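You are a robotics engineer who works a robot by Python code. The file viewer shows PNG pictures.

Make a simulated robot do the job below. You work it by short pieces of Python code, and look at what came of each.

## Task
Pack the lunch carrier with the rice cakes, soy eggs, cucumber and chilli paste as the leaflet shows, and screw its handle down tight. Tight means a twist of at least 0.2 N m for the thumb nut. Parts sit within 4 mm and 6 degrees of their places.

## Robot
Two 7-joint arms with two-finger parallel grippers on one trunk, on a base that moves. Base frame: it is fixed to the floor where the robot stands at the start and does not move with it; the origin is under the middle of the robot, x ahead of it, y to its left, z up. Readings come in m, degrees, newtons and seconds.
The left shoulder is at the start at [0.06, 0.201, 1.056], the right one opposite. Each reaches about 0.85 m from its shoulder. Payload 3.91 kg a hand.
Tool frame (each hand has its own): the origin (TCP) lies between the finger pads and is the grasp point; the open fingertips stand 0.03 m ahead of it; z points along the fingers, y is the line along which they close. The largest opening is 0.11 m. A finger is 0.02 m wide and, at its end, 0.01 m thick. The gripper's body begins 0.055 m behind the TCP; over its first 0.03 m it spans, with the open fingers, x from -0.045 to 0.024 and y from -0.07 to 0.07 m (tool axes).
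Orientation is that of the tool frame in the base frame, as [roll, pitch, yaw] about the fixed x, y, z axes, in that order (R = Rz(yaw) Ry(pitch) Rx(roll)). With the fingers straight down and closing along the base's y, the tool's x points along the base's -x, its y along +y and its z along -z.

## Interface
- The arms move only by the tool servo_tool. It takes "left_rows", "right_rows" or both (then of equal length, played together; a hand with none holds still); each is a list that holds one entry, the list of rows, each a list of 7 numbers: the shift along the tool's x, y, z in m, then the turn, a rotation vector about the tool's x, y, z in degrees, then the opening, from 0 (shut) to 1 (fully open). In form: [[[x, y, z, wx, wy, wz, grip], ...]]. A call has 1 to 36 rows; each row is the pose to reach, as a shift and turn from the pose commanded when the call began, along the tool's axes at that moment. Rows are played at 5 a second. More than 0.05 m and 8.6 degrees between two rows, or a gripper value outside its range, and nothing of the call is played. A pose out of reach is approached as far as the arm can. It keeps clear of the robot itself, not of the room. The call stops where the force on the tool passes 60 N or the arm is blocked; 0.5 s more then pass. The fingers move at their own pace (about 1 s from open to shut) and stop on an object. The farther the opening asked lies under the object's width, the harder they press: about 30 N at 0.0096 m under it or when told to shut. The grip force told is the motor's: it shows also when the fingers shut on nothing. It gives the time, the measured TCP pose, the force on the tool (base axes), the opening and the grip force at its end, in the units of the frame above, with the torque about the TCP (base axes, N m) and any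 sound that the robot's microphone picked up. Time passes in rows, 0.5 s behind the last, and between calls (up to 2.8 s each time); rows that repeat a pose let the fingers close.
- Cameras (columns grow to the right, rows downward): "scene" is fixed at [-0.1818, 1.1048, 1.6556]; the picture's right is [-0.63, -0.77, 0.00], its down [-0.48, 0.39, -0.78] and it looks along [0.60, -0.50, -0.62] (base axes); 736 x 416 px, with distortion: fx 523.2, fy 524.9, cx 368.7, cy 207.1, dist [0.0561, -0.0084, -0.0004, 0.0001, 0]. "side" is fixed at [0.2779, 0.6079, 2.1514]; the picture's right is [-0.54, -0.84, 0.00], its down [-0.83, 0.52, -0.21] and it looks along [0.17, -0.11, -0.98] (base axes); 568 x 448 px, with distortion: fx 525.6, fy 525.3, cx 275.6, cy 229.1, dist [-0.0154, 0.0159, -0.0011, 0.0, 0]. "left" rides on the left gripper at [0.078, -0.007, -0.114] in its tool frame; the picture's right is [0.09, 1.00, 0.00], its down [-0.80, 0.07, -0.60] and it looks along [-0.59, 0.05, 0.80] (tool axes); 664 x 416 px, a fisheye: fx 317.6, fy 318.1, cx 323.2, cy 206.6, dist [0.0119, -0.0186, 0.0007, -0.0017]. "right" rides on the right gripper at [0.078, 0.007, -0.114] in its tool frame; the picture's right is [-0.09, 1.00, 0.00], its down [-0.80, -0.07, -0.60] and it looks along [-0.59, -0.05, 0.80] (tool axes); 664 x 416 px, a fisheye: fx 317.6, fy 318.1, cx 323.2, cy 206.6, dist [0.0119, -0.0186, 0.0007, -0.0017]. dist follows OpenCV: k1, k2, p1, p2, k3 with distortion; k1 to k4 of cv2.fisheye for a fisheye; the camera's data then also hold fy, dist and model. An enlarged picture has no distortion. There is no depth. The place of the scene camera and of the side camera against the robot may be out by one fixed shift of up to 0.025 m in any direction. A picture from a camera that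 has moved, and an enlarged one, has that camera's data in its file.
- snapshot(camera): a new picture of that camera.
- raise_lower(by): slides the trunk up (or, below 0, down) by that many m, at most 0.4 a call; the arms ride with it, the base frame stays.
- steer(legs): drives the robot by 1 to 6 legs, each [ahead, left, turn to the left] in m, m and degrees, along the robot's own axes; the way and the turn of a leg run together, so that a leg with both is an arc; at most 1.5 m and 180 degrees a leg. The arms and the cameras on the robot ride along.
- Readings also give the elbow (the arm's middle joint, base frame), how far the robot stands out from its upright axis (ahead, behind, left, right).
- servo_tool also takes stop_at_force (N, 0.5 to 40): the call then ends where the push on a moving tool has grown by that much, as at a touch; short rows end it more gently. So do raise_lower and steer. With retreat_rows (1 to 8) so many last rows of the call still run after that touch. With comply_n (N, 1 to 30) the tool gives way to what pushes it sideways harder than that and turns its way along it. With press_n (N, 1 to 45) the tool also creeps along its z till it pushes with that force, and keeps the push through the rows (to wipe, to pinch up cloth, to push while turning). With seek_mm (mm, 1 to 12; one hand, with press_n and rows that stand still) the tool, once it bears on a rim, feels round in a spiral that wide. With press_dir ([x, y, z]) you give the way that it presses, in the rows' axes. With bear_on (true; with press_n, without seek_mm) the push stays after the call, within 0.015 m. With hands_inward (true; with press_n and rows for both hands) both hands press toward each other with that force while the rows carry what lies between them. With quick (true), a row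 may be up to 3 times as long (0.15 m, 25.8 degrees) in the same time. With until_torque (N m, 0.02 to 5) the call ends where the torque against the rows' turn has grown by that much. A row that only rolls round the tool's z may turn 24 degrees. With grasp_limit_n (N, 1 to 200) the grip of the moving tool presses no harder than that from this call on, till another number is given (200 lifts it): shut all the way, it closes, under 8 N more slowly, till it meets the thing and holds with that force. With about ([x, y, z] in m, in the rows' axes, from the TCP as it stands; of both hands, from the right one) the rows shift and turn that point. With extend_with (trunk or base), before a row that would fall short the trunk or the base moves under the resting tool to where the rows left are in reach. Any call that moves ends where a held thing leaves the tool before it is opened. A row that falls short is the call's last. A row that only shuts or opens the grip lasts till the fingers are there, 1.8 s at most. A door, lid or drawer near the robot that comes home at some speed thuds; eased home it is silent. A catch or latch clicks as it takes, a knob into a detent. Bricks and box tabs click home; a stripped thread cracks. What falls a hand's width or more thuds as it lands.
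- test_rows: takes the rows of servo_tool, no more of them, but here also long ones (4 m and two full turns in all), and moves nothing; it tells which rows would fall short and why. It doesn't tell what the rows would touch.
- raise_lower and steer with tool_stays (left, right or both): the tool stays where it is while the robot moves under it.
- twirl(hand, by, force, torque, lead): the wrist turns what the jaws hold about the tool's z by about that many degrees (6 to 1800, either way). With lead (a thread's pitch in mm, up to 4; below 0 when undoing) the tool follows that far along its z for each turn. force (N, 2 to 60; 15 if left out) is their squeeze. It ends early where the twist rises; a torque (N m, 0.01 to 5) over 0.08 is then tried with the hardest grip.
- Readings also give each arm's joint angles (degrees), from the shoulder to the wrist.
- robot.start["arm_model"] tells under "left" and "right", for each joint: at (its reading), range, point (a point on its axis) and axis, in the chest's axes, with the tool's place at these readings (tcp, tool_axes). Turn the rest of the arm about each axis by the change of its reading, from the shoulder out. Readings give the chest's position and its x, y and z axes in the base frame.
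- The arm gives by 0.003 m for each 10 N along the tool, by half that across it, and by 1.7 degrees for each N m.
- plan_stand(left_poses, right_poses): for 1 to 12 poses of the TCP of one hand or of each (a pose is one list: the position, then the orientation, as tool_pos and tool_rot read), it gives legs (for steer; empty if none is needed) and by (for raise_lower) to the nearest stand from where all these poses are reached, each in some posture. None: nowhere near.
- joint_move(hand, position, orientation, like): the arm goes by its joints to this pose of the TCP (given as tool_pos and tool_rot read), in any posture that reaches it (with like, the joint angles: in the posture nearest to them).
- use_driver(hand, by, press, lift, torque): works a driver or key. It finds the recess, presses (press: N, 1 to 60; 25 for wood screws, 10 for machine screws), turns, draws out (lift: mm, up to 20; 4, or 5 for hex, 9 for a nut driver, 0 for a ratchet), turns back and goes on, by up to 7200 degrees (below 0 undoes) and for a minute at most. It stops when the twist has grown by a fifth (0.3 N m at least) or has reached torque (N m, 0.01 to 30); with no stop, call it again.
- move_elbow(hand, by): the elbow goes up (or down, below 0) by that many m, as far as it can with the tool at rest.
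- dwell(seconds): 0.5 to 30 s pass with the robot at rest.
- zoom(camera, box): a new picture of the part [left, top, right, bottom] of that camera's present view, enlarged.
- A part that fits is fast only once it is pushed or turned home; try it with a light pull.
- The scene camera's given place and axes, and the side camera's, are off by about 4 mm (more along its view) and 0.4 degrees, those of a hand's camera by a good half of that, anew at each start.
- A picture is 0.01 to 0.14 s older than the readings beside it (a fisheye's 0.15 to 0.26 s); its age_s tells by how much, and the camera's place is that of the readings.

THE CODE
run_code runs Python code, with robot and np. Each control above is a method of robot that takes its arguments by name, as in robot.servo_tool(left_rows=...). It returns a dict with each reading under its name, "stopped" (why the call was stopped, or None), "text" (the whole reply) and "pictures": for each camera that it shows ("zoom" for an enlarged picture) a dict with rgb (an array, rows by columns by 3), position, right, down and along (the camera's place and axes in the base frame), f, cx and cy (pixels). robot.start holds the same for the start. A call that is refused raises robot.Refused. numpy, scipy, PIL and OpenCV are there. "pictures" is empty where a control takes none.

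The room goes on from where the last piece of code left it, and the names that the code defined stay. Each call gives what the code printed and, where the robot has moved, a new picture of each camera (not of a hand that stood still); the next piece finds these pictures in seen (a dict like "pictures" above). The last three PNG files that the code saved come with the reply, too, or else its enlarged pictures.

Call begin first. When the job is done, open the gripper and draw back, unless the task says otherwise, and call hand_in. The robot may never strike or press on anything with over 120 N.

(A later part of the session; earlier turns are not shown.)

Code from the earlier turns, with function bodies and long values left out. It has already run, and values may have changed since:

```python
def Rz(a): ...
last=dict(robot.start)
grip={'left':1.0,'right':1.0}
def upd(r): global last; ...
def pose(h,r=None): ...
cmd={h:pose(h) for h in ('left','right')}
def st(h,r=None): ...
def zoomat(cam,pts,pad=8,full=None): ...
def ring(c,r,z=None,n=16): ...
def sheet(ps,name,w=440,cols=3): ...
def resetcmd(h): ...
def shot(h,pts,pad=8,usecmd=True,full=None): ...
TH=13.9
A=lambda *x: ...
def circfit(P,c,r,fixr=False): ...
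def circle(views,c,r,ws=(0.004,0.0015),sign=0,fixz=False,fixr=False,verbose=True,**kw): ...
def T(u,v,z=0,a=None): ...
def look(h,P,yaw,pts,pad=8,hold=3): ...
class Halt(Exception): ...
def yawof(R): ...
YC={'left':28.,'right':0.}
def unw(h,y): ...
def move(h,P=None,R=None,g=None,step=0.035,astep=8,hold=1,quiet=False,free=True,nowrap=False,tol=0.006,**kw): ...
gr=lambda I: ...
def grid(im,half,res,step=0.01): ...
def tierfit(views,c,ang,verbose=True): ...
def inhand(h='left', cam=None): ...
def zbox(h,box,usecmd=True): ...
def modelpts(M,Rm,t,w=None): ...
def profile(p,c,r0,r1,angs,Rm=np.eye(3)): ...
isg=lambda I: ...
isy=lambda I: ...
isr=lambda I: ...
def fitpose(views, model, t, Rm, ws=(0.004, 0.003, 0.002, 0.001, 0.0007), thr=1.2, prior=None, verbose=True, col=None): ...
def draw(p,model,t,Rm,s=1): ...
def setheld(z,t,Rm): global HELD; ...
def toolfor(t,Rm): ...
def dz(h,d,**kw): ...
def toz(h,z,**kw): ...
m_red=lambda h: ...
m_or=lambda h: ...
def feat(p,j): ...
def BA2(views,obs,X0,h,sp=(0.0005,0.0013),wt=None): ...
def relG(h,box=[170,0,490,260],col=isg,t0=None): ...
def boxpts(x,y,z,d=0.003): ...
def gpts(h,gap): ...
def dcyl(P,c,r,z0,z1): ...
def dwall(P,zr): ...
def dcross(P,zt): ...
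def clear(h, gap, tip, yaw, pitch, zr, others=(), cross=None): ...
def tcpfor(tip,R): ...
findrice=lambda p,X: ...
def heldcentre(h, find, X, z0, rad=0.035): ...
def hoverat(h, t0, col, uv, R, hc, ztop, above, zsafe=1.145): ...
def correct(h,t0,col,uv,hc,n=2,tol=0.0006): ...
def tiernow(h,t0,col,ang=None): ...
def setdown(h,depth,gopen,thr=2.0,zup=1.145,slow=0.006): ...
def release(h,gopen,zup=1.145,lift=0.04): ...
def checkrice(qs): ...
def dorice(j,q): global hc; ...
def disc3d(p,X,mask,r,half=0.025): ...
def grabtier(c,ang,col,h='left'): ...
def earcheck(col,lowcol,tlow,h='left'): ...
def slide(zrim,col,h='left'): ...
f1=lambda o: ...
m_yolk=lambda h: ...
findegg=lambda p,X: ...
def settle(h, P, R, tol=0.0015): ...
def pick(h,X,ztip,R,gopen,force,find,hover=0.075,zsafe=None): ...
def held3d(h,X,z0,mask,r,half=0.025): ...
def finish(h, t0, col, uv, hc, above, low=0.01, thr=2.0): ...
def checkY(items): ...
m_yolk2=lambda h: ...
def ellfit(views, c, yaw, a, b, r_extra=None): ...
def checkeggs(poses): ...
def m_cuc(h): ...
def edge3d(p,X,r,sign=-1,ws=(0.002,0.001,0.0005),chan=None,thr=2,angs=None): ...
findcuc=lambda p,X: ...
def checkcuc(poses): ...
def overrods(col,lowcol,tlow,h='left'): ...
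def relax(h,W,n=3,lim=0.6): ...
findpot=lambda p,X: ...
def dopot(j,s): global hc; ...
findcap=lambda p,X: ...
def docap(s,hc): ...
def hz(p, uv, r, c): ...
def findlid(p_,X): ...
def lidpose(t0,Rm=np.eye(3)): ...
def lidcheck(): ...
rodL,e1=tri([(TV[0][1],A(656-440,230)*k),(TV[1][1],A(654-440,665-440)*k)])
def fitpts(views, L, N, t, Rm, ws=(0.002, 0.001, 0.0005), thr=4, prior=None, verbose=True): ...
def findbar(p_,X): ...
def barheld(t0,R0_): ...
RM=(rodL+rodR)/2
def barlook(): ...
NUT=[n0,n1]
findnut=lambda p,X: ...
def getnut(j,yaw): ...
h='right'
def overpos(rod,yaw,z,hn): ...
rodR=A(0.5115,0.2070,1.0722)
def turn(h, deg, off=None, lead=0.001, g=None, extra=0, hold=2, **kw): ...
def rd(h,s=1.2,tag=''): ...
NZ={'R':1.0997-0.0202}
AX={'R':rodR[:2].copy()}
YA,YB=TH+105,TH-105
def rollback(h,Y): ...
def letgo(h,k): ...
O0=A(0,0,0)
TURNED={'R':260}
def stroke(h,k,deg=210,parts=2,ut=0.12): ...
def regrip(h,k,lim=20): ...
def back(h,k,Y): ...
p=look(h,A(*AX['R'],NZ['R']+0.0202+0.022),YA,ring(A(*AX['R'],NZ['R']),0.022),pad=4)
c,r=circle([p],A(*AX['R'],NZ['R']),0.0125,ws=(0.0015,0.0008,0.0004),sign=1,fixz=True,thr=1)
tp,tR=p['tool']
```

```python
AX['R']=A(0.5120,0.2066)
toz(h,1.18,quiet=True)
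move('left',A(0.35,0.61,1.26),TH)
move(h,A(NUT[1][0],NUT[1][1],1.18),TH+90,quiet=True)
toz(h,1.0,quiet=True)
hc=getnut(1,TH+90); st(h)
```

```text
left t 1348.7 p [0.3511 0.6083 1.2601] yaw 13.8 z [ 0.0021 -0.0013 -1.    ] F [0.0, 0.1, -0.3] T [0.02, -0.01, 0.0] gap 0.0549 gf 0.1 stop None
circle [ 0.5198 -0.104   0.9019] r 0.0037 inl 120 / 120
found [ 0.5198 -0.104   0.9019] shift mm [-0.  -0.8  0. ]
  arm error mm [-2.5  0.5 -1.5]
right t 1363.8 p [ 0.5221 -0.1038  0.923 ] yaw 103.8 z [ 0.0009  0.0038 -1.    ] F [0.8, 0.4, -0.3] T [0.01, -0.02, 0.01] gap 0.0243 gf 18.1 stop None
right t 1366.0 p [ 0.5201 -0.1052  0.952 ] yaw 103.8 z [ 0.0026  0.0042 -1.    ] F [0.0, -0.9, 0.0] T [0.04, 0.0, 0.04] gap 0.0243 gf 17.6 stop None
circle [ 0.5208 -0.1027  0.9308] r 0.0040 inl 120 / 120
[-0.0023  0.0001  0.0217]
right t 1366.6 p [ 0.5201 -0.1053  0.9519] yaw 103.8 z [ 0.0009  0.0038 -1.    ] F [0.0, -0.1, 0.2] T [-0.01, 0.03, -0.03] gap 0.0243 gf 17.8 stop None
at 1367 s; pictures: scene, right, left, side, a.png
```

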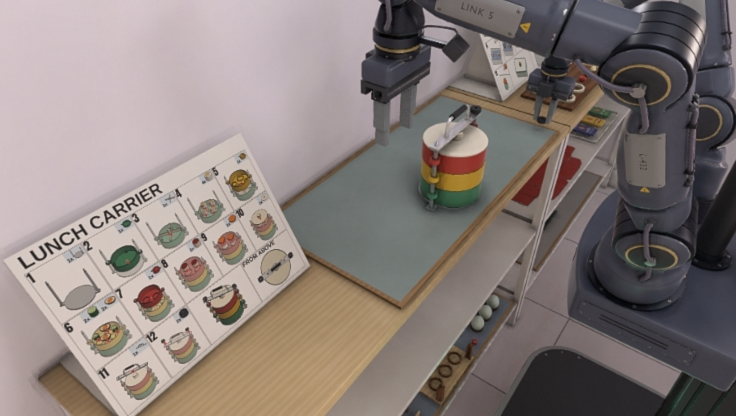

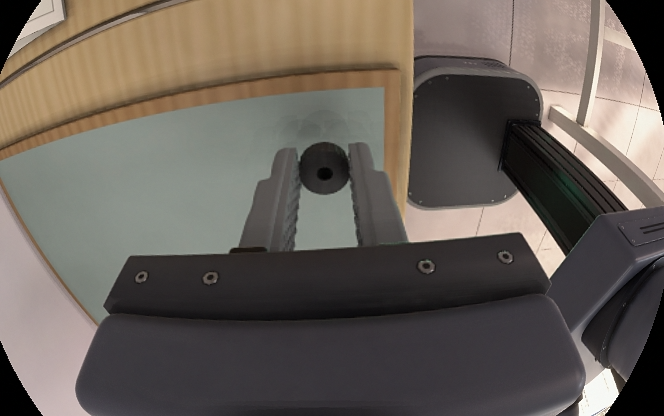

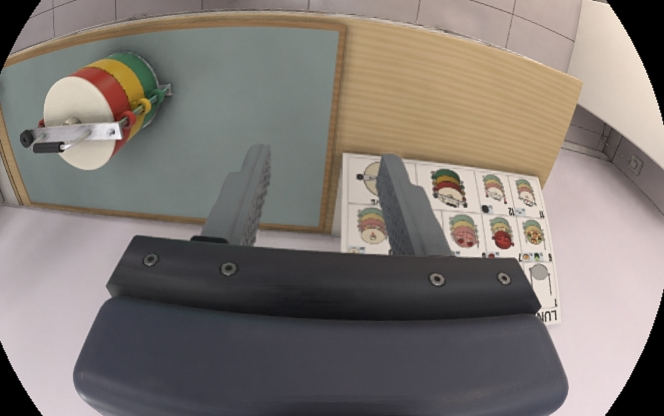

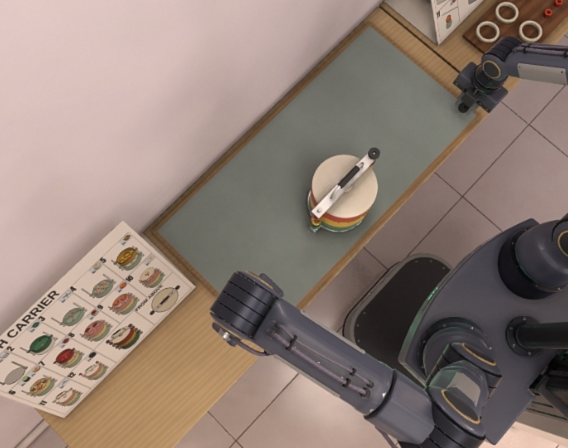

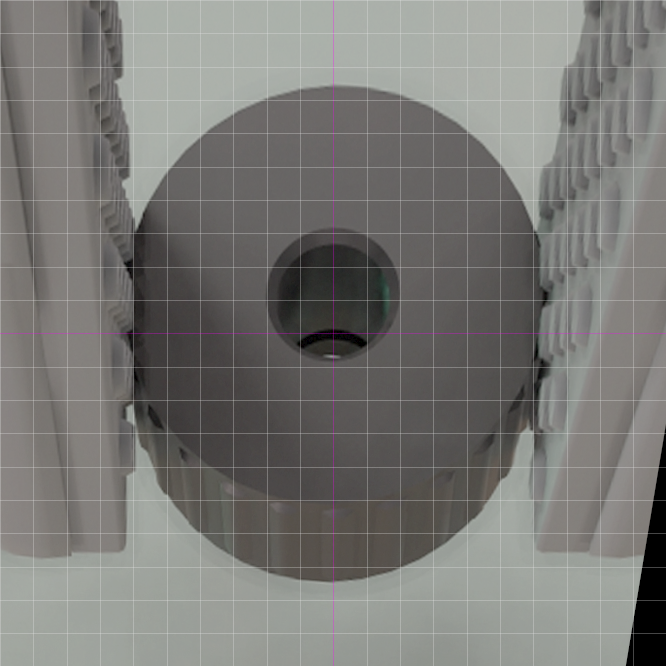

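```python
hn=A(-0.002,0.0001,0.0212)
toz(h,1.18,quiet=True)
move(h,overpos(rodL,TH+90,1.18,hn),TH+90)
V=[];S=[]
for yw in (TH-10,TH+90,TH+170):
    move(h,overpos(rodL,yw,1.16,hn),yw,quiet=True)
    p=look(h,overpos(rodL,yw,1.145,hn),yw,np.vstack([ring(rodL,0.02),ring(rodL+[0,0,0.05],0.015)]),pad=4); V.append(p); st(h)
    print(last['right_joint angles'])
    tp,tR=p['tool']
    c,r=circle([p],rodL,0.0021,ws=(0.0015,0.0006,0.0003),fixz=True,fixr=True,thr=1); print('stud in tool',tR.T@(c-tp))
    cn=circle([p],tp+tR@hn,0.0125,ws=(0.0012,0.0004),sign=1,fixz=True,thr=1)[0]; print('nut outer',tR.T@(cn-tp), 'diff',c-cn)
    S.append(zoomat('left',np.vstack([ring(rodL,0.02),ring(rodL+[0,0,0.06],0.02)]),pad=4))
sheet(V+S,'a.png',w=500,cols=3)
```

```text
right t 1371.9 p [0.4689 0.3718 1.1819] yaw 103.8 z [ 0.0009  0.0038 -1.    ] F [-0.2, 0.5, 0.6] T [0.03, -0.01, 0.03] gap 0.0243 gf 17.7 stop None
right t 1377.0 p [0.4678 0.3761 1.1454] yaw 4.1 z [-0.0035 -0.0002 -1.    ] F [0.1, 0.0, 0.0] T [0.01, 0.01, 0.0] gap 0.0243 gf 17.4 stop None
[-47.0, 57.2, -9.7, 45.7, -6.8, 90.8, 51.3]
circle [0.4703 0.3757 1.0725] r 0.0021 inl 120 / 120
stud in tool [-0.0031  0.0001  0.0731]
circle [0.4693 0.3755 1.1244] r 0.0125 inl 119 / 119
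nut outer [-0.0019 -0.      0.0212] diff [ 0.001   0.0002 -0.0519]
right t 1381.5 p [0.4711 0.3741 1.1449] yaw 104.1 z [-0.0034 -0.0009 -1.    ] F [-0.6, 0.5, -0.1] T [0.01, 0.04, 0.03] gap 0.0243 gf 17.7 stop None
[-40.0, 57.2, 7.9, 45.4, -20.5, 92.2, -43.2]
circle [0.4706 0.3762 1.0725] r 0.0021 inl 120 / 120
stud in tool [-0.0022 -0.0005  0.073 ]
circle [0.4703 0.3758 1.1243] r 0.0125 inl 120 / 120
nut outer [-0.0019 -0.      0.0212] diff [ 0.0002  0.0004 -0.0518]
right t 1385.7 p [0.4705 0.3749 1.1454] yaw -176.3 z [ 0.0037 -0.0033 -1.    ] F [-0.5, -0.6, -0.3] T [0.0, 0.02, -0.02] gap 0.0243 gf 17.2 stop None
[-35.8, 58.7, 20.4, 44.4, -30.7, 94.5, -119.0]
circle [0.4694 0.3753 1.0725] r 0.0021 inl 120 / 120
stud in tool [-0.0017  0.      0.0733]
circle [0.4693 0.3754 1.1246] r 0.0127 inl 117 / 117
nut outer [-0.0017  0.      0.0212] diff [ 0.0001 -0.0001 -0.052 ]
at 1386 s; pictures: scene, right, side, a.png
```

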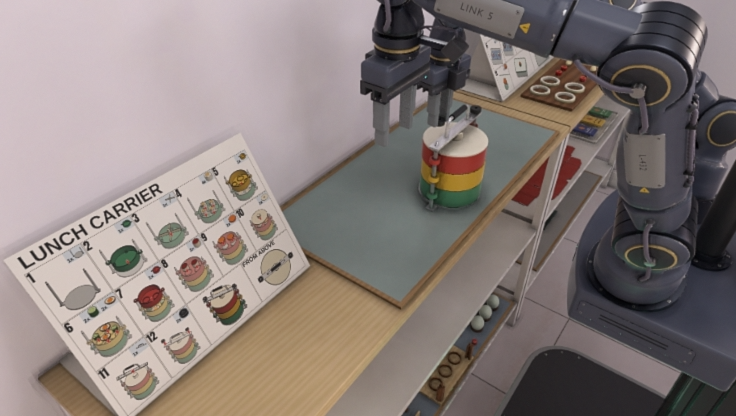

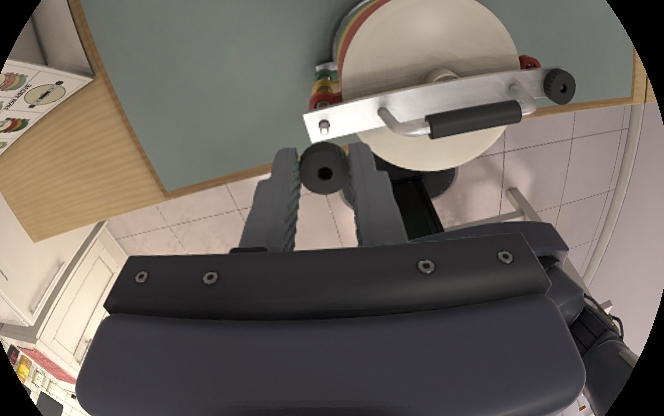

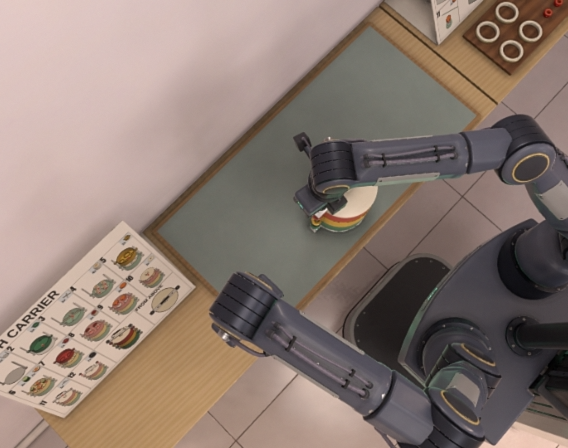

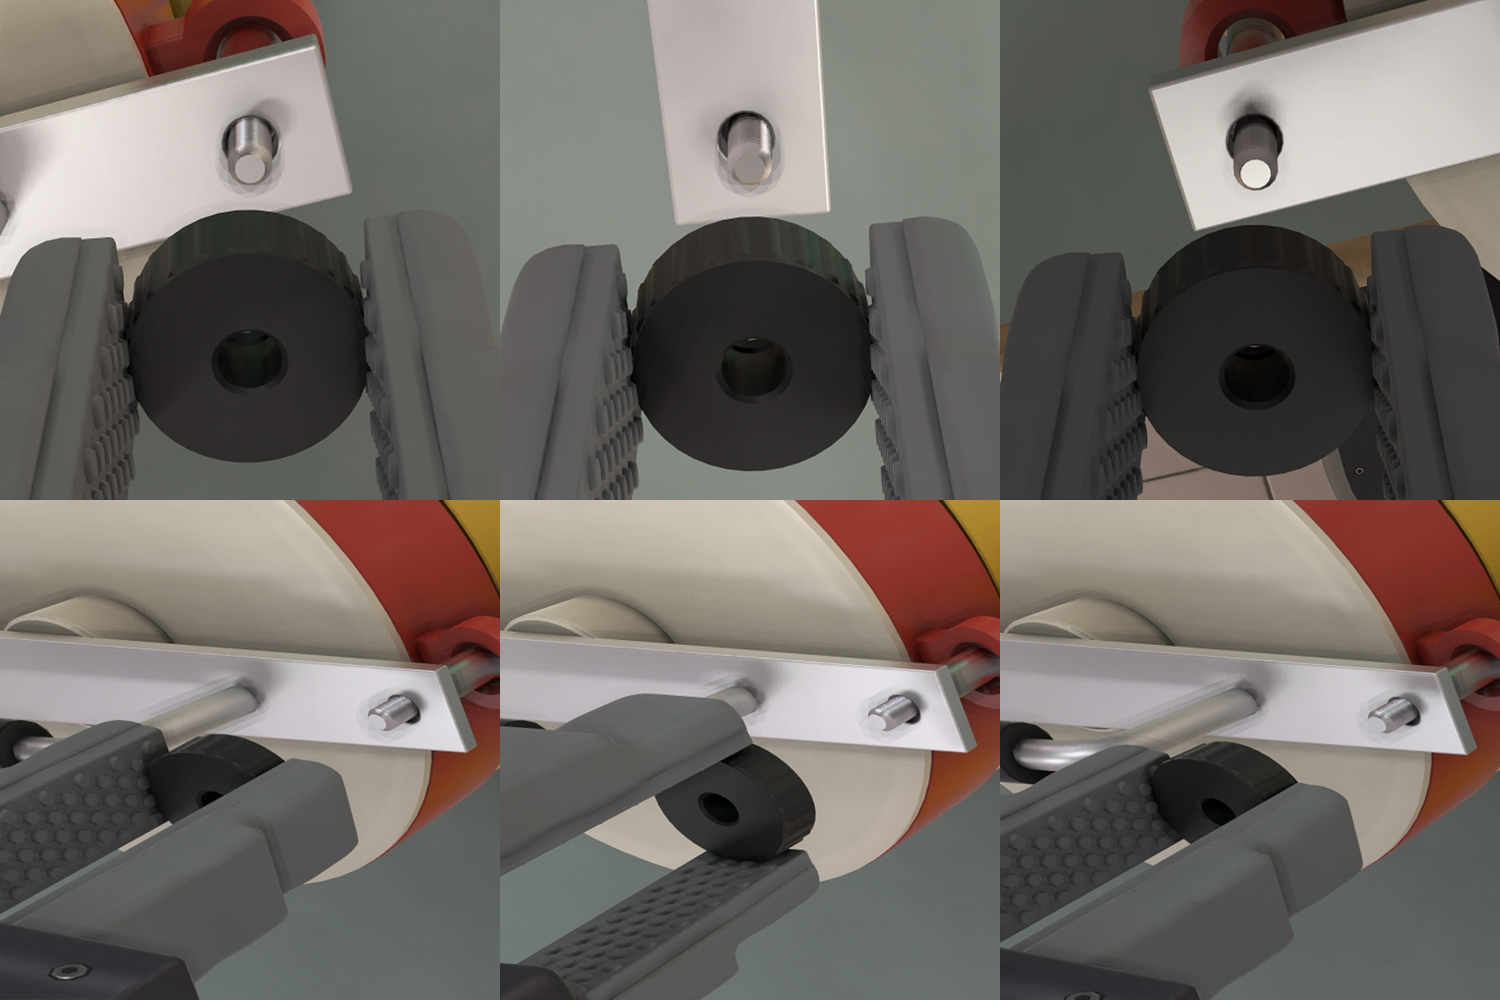

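```python
hn=A(-0.0018,0.0,0.0212); rodL=A(0.4700,0.3757,1.0725)
move(h,cmd[h][0]+[0.0002,0.0,1.114-cmd[h][0][2]],hold=2,step=0.01); print(cmd[h][0])
rd(h)
c0=cmd[h][0].copy(); Rc=cmd[h][1].copy()
r=toz(h,1.1005,step=0.001,stop_at_force=3); print(r['stopped'])
if r['stopped']: cmd[h]=(A(c0[0],c0[1],pose(h)[0][2]),Rc)
F=rd(h)
p=shot(h,np.vstack([ring(rodL-[0,0,0.011],0.02),ring(rodL+[0,0,0.02],0.015)]),pad=4); sheet([p,zoomat('scene',ring(rodL,0.03),pad=10)],'a.png',w=700,cols=2)
```

```text
right t 1387.0 p [0.4707 0.3774 1.1141] yaw -176.3 z [ 0.0037 -0.0033 -1.    ] F [-0.3, 0.5, 0.0] T [-0.02, 0.01, 0.01] gap 0.0243 gf 17.4 stop None
[0.4717 0.3761 1.114 ]
 yaw -176.3 p [0.4706 0.3775 1.1144] F [0.0, 0.08, -0.02] T [0.02, 0.01, 0.02] gap 0.0243 j7 -117.7 []
right t 1391.8 p [0.4731 0.3758 1.1008] yaw -176.3 z [ 0.0038 -0.005  -1.    ] F [0.7, 0.5, -0.5] T [0.02, -0.06, 0.0] gap 0.0242 gf 17.2 stop stopped in row 15 (right hand): the force on the tool changed by as much as was asked; the commanded pose now lies on the row's line, as far along as the tool got
stopped in row 15 (right hand): the force on the tool changed by as much as was asked; the commanded pose now lies on the row's line, as far along as the tool got
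 yaw -176.3 p [0.473  0.3758 1.1008] F [1.29, 0.13, -0.42] T [0.03, -0.09, -0.02] gap 0.0242 j7 -117.3 []
at 1393 s; pictures: scene, right, side, a.png
```

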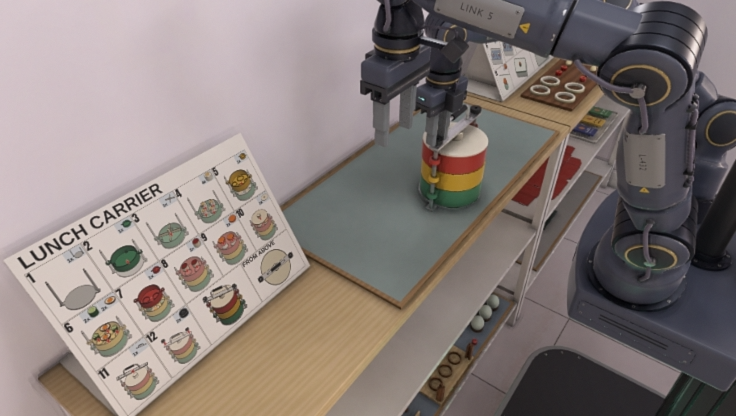

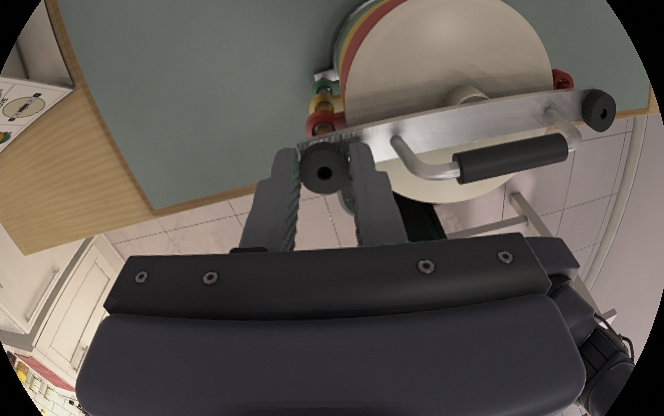

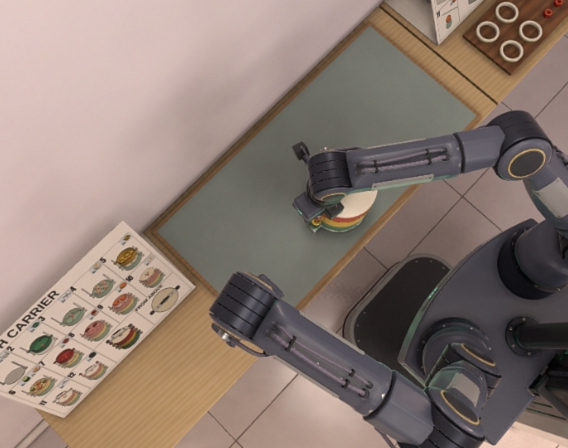

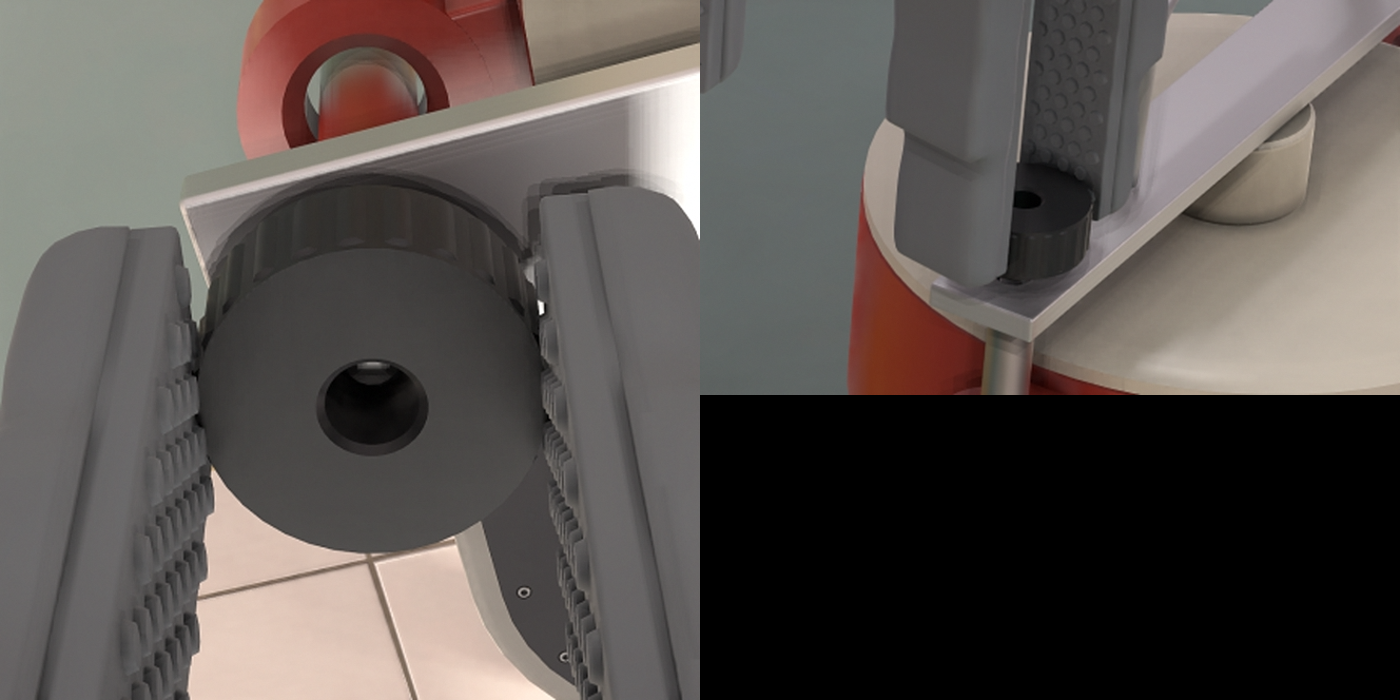

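```python
for k in range(4):
    dz(h,-0.0005,hold=2,free=False,quiet=True); F=rd(h,tag=round(cmd[h][0][2],4))
    if F[2]>1.5: break
for k in range(8):
    r=turn(h,32.5,until_torque=0.15); F=rd(h)
    if r['stopped'] or np.linalg.norm(F[:2])>5: raise Halt('check')
    if np.linalg.norm(F[:2])>2: move(h,cmd[h][0]+A(F[0],F[1],0)*0.00012,hold=1,free=False,quiet=True)
    if F[2]<1: dz(h,-0.0003,hold=1,free=False,quiet=True)
zs=cmd[h][0][2]; print(cmd[h][0])
for k in range(6):
    dz(h,0.0005,hold=2,free=False,quiet=True); F=rd(h,tag=round(cmd[h][0][2],4))
    if F[2]<-1.8: break
```

```text
1.1003 yaw -176.3 p [0.4731 0.376  1.1008] F [-0.49, -2.2, 2.37] T [-0.04, 0.01, -0.01] gap 0.0242 j7 -117.4 []
 yaw 151.3 p [0.4728 0.3746 1.1007] F [1.41, -0.23, 2.42] T [0.05, -0.06, -0.02] gap 0.0242 j7 -87.0 []
 yaw 118.9 p [0.4692 0.3741 1.1003] F [-0.63, -2.36, 2.41] T [-0.04, -0.02, -0.01] gap 0.0242 j7 -56.5 []
 yaw 86.3 p [0.4692 0.3732 1.0992] F [-0.86, -2.18, 2.58] T [-0.02, 0.1, 0.0] gap 0.0242 j7 -26.1 []
 yaw 53.7 p [0.4687 0.3748 1.0999] F [1.38, 1.06, -0.46] T [0.07, -0.01, -0.03] gap 0.0242 j7 4.2 []
 yaw 21.4 p [0.4674 0.375  1.101 ] F [-1.28, -1.46, 2.64] T [0.03, 0.05, -0.03] gap 0.0242 j7 34.2 []
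 yaw -11.4 p [0.4678 0.376  1.1   ] F [-1.44, 2.04, -0.76] T [0.03, 0.02, 0.01] gap 0.0242 j7 64.4 []
 yaw -43.8 p [0.4678 0.3776 1.1001] F [-1.34, 2.96, 3.49] T [0.0, 0.0, 0.04] gap 0.0242 j7 94.3 []
 yaw -76.2 p [0.4687 0.3773 1.1006] F [1.77, 1.54, 2.22] T [0.04, -0.03, 0.02] gap 0.0242 j7 124.4 []
[0.4691 0.3779 1.099 ]
1.0995 yaw -76.2 p [0.4688 0.3774 1.1006] F [0.02, -1.06, 2.87] T [-0.02, 0.0, 0.02] gap 0.0242 j7 124.5 []
1.1 yaw -76.2 p [0.4688 0.3775 1.1005] F [-0.02, -1.22, 2.98] T [-0.01, 0.01, 0.0] gap 0.0242 j7 124.5 []
1.1005 yaw -76.4 p [0.4688 0.3775 1.1006] F [-0.83, -2.25, -0.5] T [-0.05, 0.01, -0.02] gap 0.0242 j7 124.5 []
1.101 yaw -76.3 p [0.4687 0.3774 1.1006] F [1.33, -0.05, -0.58] T [-0.02, 0.0, 0.0] gap 0.0242 j7 124.5 []
1.1015 yaw -76.3 p [0.4687 0.3774 1.1006] F [1.77, 0.8, -3.21] T [0.02, 0.0, -0.02] gap 0.0242 j7 124.5 []
at 1430 s; pictures: scene, right, side
```

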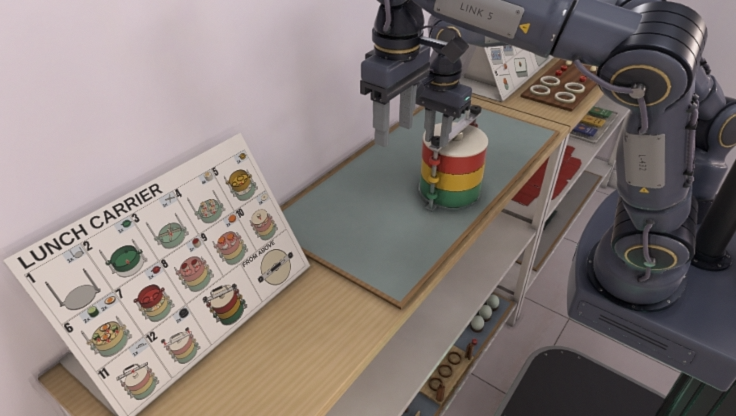

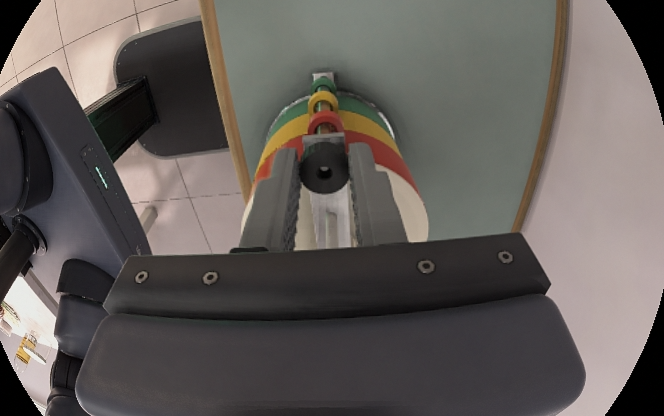

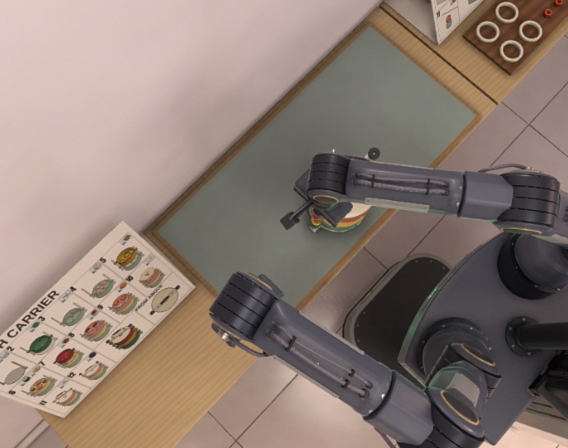

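```python
toz(h,1.1005,hold=1,free=False,quiet=True)
NZ['L']=1.0795; AX['L']=A(0.4698,0.3760); TURNED['L']=260
def seek(h,k,w=0.3):
    p=look(h,A(*AX[k],NZ[k]+0.0202+0.022),cmd[h][1],ring(A(*AX[k],NZ[k]),0.022),pad=4,hold=1)
    c,r=circle([p],A(*AX[k],NZ[k]),0.0125,ws=(0.002,0.0008,0.0004),sign=1,fixz=True,thr=1,verbose=False)
    print('  nut seen',c,'r %.4f'%r)
    if np.linalg.norm(c[:2]-AX[k])>0.003: raise Halt('nut is off')
    AX[k]=AX[k]+w*(c[:2]-AX[k]); return p
for s in range(5):
    back(h,'L',YA); seek(h,'L'); regrip(h,'L'); r=stroke(h,'L',parts=3); print(TURNED,NZ)
    if r['stopped']: break
back(h,'L',YA); p=seek(h,'L')
sheet([p,zoomat('scene',np.vstack([ring(rodL,0.03),ring(rodR,0.03)]),pad=5)],'a.png',w=700,cols=2)
```

```text
nut seen [0.4693 0.3755 1.0795] r 0.0125
grip yaw 118.9 p [0.4698 0.3748 1.0989] F [-2.83, -0.52, 1.54] T [0.01, -0.14, -0.01] gap 0.0233 j7 -56.6 []
 relaxed yaw 118.8 p [0.4698 0.3749 1.0989] F [-1.53, -1.97, 2.06] T [-0.01, 0.0, 0.01] gap 0.0233 j7 -56.6 []
  turn yaw 48.9 p [0.4695 0.3762 1.1003] F [-1.05, -2.24, 2.2] T [-0.06, 0.06, -0.02] gap 0.0233 j7 8.5 []
  turn yaw -21.4 p [0.469  0.3767 1.1003] F [0.77, 4.38, -0.06] T [-0.04, 0.09, 0.04] gap 0.0233 j7 72.8 []
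  turn yaw -91.3 p [0.4691 0.3769 1.0988] F [-1.09, 2.79, 0.13] T [0.12, -0.03, 0.04] gap 0.0233 j7 137.1 []
{'R': 1309.999476400427, 'L': 470.099650934504} {'R': 1.0765833347877771, 'L': 1.078916389858515}
  nut seen [0.4696 0.3745 1.0789] r 0.0124
grip yaw 119.2 p [0.4698 0.3774 1.0993] F [-3.14, -0.05, 0.14] T [0.05, 0.0, 0.02] gap 0.0237 j7 -57.1 []
 relaxed yaw 119.2 p [0.4696 0.3773 1.0994] F [0.7, 0.26, -3.3] T [0.01, -0.03, 0.02] gap 0.0237 j7 -56.9 []
  turn yaw 49.1 p [0.4694 0.3751 1.0992] F [-1.35, 2.31, -0.23] T [0.11, 0.06, 0.01] gap 0.0235 j7 7.1 []
  turn yaw -21.0 p [0.4691 0.3748 1.099 ] F [2.78, -1.94, -0.09] T [-0.05, -0.06, 0.07] gap 0.0234 j7 72.1 []
  turn yaw -91.1 p [0.4702 0.3755 1.0988] F [-2.59, -1.4, -0.15] T [-0.07, 0.02, -0.01] gap 0.0233 j7 136.6 []
{'R': 1309.999476400427, 'L': 680.399476409465} {'R': 1.0765833347877771, 'L': 1.0783322236766402}
  nut seen [0.4696 0.3756 1.0783] r 0.0124
grip yaw 119.3 p [0.4687 0.3757 1.0984] F [1.75, 0.66, 0.18] T [0.07, -0.03, 0.04] gap 0.0237 j7 -58.1 []
  turn yaw 48.8 p [0.4693 0.3758 1.0982] F [-2.78, 0.23, 0.06] T [0.04, 0.05, 0.01] gap 0.0237 j7 7.0 []
  turn yaw -20.7 p [0.4702 0.3758 1.0979] F [-2.99, -0.83, 0.23] T [0.06, 0.03, 0.03] gap 0.0237 j7 71.4 []
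  turn yaw -90.9 p [0.4697 0.3756 1.0977] F [1.76, 0.71, -0.1] T [0.03, -0.03, 0.04] gap 0.0236 j7 135.4 []
{'R': 1309.999476400427, 'L': 890.5994764094651} {'R': 1.0765833347877771, 'L': 1.0777483347877514}
  nut seen [0.4695 0.3759 1.0777] r 0.0124
grip yaw 119.0 p [0.4681 0.3775 1.0973] F [1.37, 0.89, -0.14] T [0.05, -0.04, 0.04] gap 0.0241 j7 -58.2 []
  turn yaw 48.7 p [0.4696 0.3768 1.0985] F [-2.85, 0.67, -0.15] T [-0.04, 0.05, 0.02] gap 0.0241 j7 6.7 []
  turn yaw -21.0 p [0.4697 0.3754 1.0964] F [1.5, 0.21, -0.08] T [0.0, -0.07, 0.01] gap 0.0241 j7 70.4 []
  turn yaw -91.1 p [0.4691 0.3754 1.0969] F [-0.82, -2.57, 0.1] T [-0.03, -0.02, 0.06] gap 0.0241 j7 135.2 []
{'R': 1309.999476400427, 'L': 1100.7005236064845} {'R': 1.0765833347877771, 'L': 1.0771647207677597}
  nut seen [0.4695 0.3754 1.0772] r 0.0125
grip yaw 119.2 p [0.4698 0.3754 1.0976] F [-2.61, -0.01, -0.16] T [-0.05, 0.09, 0.0] gap 0.0247 j7 -59.0 []
 relaxed yaw 119.1 p [0.4699 0.3755 1.0976] F [-1.96, -1.48, 0.04] T [-0.01, -0.06, 0.0] gap 0.0247 j7 -59.0 []
  turn yaw 49.0 p [0.4696 0.3755 1.0974] F [-2.56, -0.89, 0.21] T [-0.05, -0.03, 0.02] gap 0.0247 j7 5.4 []
  turn yaw -21.0 p [0.4692 0.3757 1.0972] F [0.8, 2.44, 1.79] T [-0.01, 0.01, 0.03] gap 0.0247 j7 70.1 []
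  turn yaw -91.2 p [0.4686 0.376  1.0965] F [3.53, 2.72, 3.69] T [0.11, -0.12, 0.0] gap 0.0247 j7 134.4 []
{'R': 1309.999476400427, 'L': 1310.9998254691125} {'R': 1.0765833347877771, 'L': 1.0765805560403634}
  nut seen [0.4694 0.376  1.0766] r 0.0124
at 1568 s; pictures: scene, right, side, a.png
```

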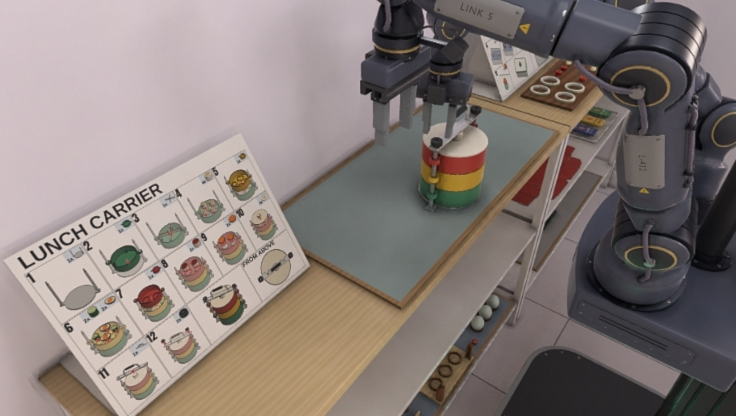

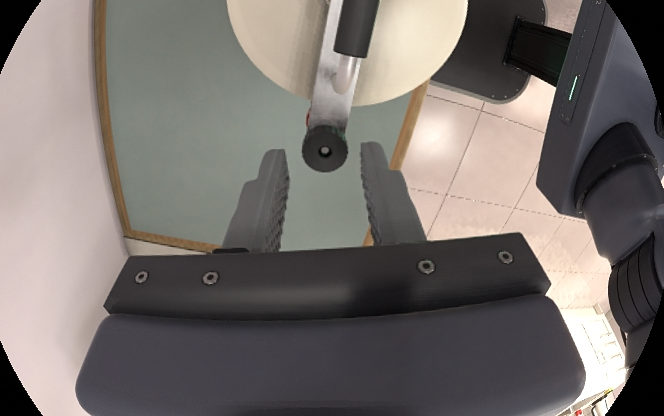

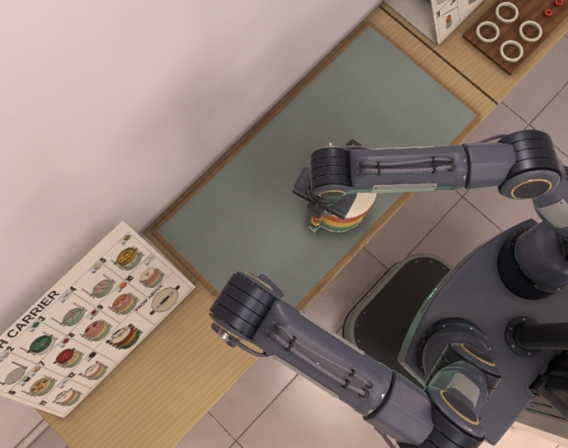

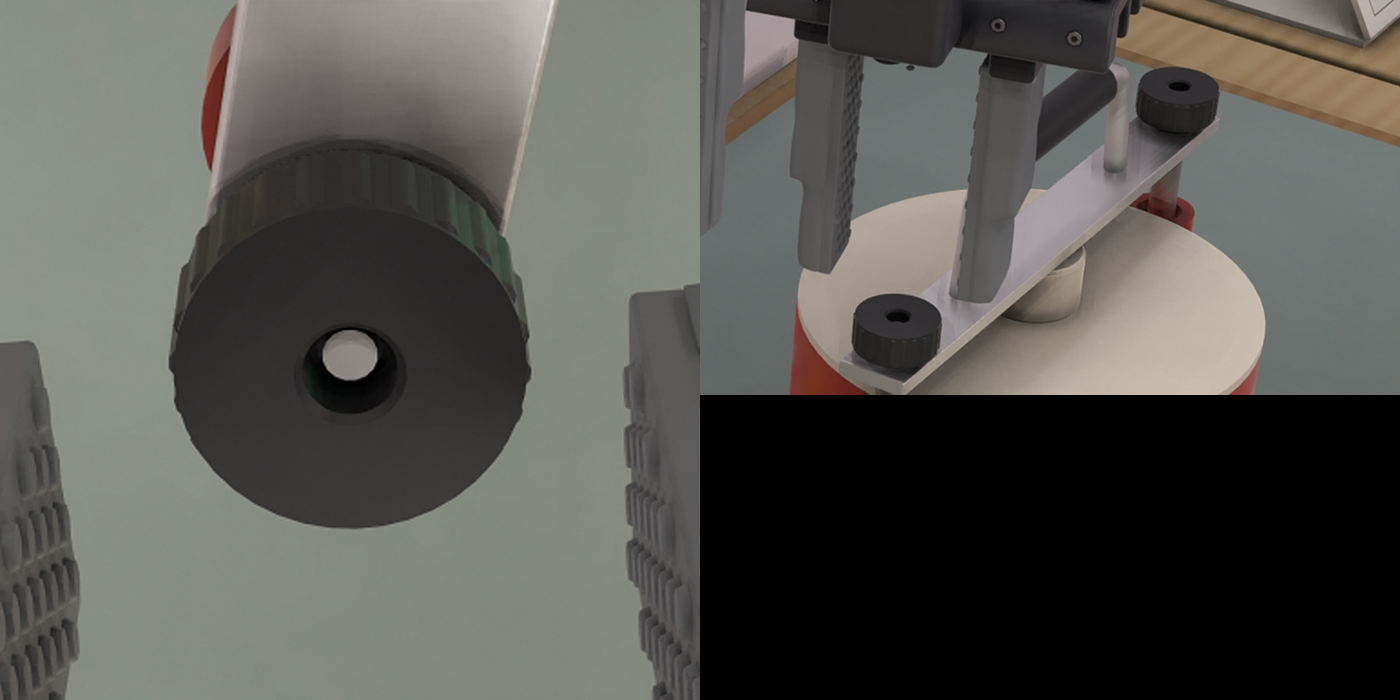

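```python
def turn(h,deg,off=None,lead=0.001,g=None,extra=0,hold=2,astep=8,**kw):
    off=A(hn[0],hn[1],0) if off is None else off
    g=grip[h] if g is None else g
    n=int(np.ceil(abs(deg)/astep)); rows=[]
    for i in range(1,n+1):
        a=deg*i/n; d=off-Rz(a)@off+A(0,0,lead*a/360+extra*i/n)
        rows.append([float(x) for x in [*d,0,0,a,g]])
    rows+= [rows[-1]]*hold
    t=robot.test_rows(**{h+'_rows':[rows]})
    if 'fall short' in t['text']: raise Halt(t['text'])
    r=upd(robot.servo_tool(**{h+'_rows':[rows]},**kw)); grip[h]=g
    p0,R=cmd[h]
    if r['stopped']:
        print('STOP',r['stopped'],r[h+'_torque']); d=unw(h,yawof(R))-unw(h,yawof(pose(h)[1])); cmd[h]=(p0+R@A(0,0,lead*d/360),R@Rz(d))
    else: cmd[h]=(p0+R@A(*rows[-1][:3]),R@Rz(deg))
    return r
def stroke(h,k,deg=210,parts=3,ut=0.12,astep=4):
    for i in range(parts):
        y0=unw(h,yawof(pose(h)[1]))
        r=turn(h,deg/parts,off=O0,until_torque=ut,astep=astep); F=rd(h,tag='  turn')
        d=y0-unw(h,yawof(pose(h)[1])); TURNED[k]+=d; NZ[k]-=0.001*d/360
        if r['stopped']: return r
        if last[h+'_torque'][2]>0.11: r['stopped']='torque'; return r
        if np.linalg.norm(F[:2])>5.5: raise Halt('side force')
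        if np.linalg.norm(F[:2])>1.5 and i<parts-1: move(h,cmd[h][0]+A(F[0],F[1],0)*0.00012,hold=1,free=False,quiet=True)
    return r
def goto(h,k,Y=None):
    Y=YA if Y is None else Y
    toz(h,1.16,quiet=True,step=0.015); move(h,A(*AX[k],1.16),Y,quiet=True,hold=2); move(h,A(*AX[k],NZ[k]+0.0422),Y,step=0.012,hold=2,quiet=True); seek(h,k)
regrip(h,'L',12); r=stroke(h,'L'); print(TURNED,NZ)
if not r['stopped']:
    back(h,'L',YA); goto(h,'R')
    for s in range(2):
        regrip(h,'R',12); r=stroke(h,'R'); print(TURNED,NZ)
        if r['stopped']: break
        back(h,'R',YA); p=seek(h,'R')
sheet([p,zoomat('scene',np.vstack([ring(rodL,0.03),ring(rodR,0.03)]),pad=5)],'a.png',w=700,cols=2)
```

```text
grip yaw 119.3 p [0.4685 0.3767 1.0965] F [1.31, 0.73, -0.05] T [0.02, -0.03, -0.03] gap 0.0244 j7 -59.7 []
  turn yaw 48.9 p [0.4691 0.3757 1.0965] F [-1.19, -1.97, 0.21] T [-0.06, -0.03, -0.01] gap 0.0233 j7 5.5 []
STOP stopped in row 13 (right hand): the torque grew by the amount asked; the commanded pose is now the measured one [0.09, 0.05, -0.04]
  turn yaw 2.8 p [0.469  0.3755 1.0964] F [1.15, 2.21, 0.22] T [-0.02, -0.03, -0.07] gap 0.0233 j7 47.5 []
{'R': 1309.999476400427, 'L': 1427.6013962630466} {'R': 1.0765833347877771, 'L': 1.076256662788158}
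at 1587 s; pictures: scene, right, side, a.png
```

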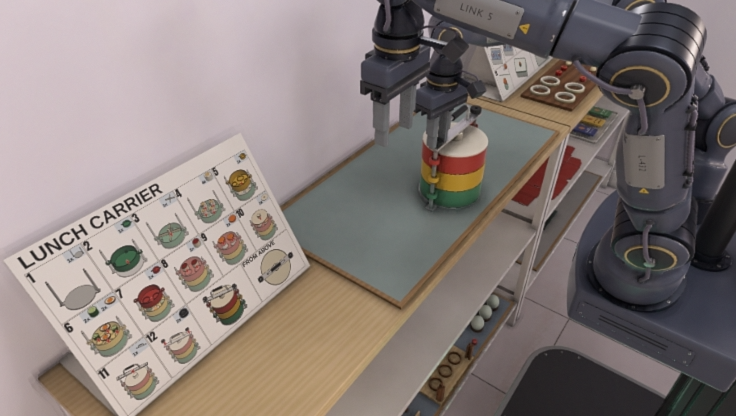

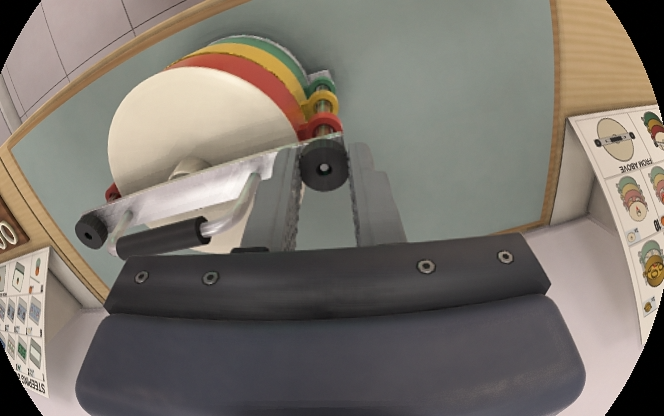

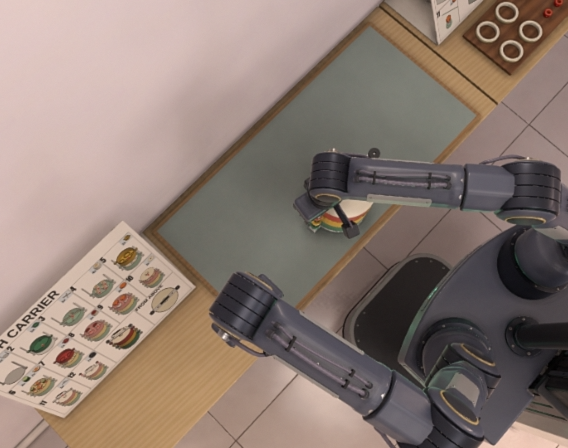

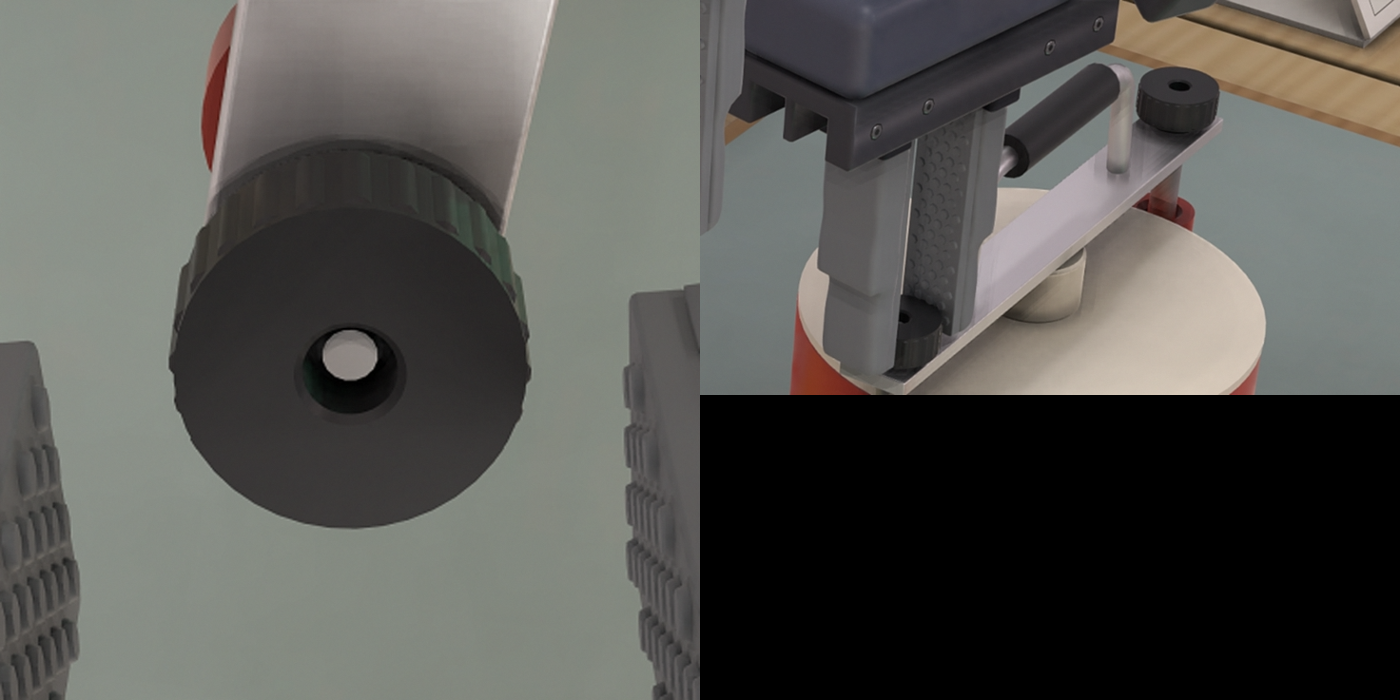

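```python
post=RM+T(0,0.0485,0); post[2]=1.09
a=zbox('right',[190,110,380,270]); b=zoomat('left',np.vstack([ring(post,0.03),ring(rodL,0.025)]),pad=3); c=zoomat('side',np.vstack([ring(post,0.03),ring(rodL,0.025)]),pad=3)
sheet([a,b],'a.png',w=800,cols=2); rd(h)
```

```text
yaw 3.0 p [0.469  0.3755 1.0964] F [1.39, 1.42, -0.11] T [0.0, -0.04, -0.01] gap 0.0233 j7 47.5 []
at 1589 s; pictures: scene, side, a.png
```

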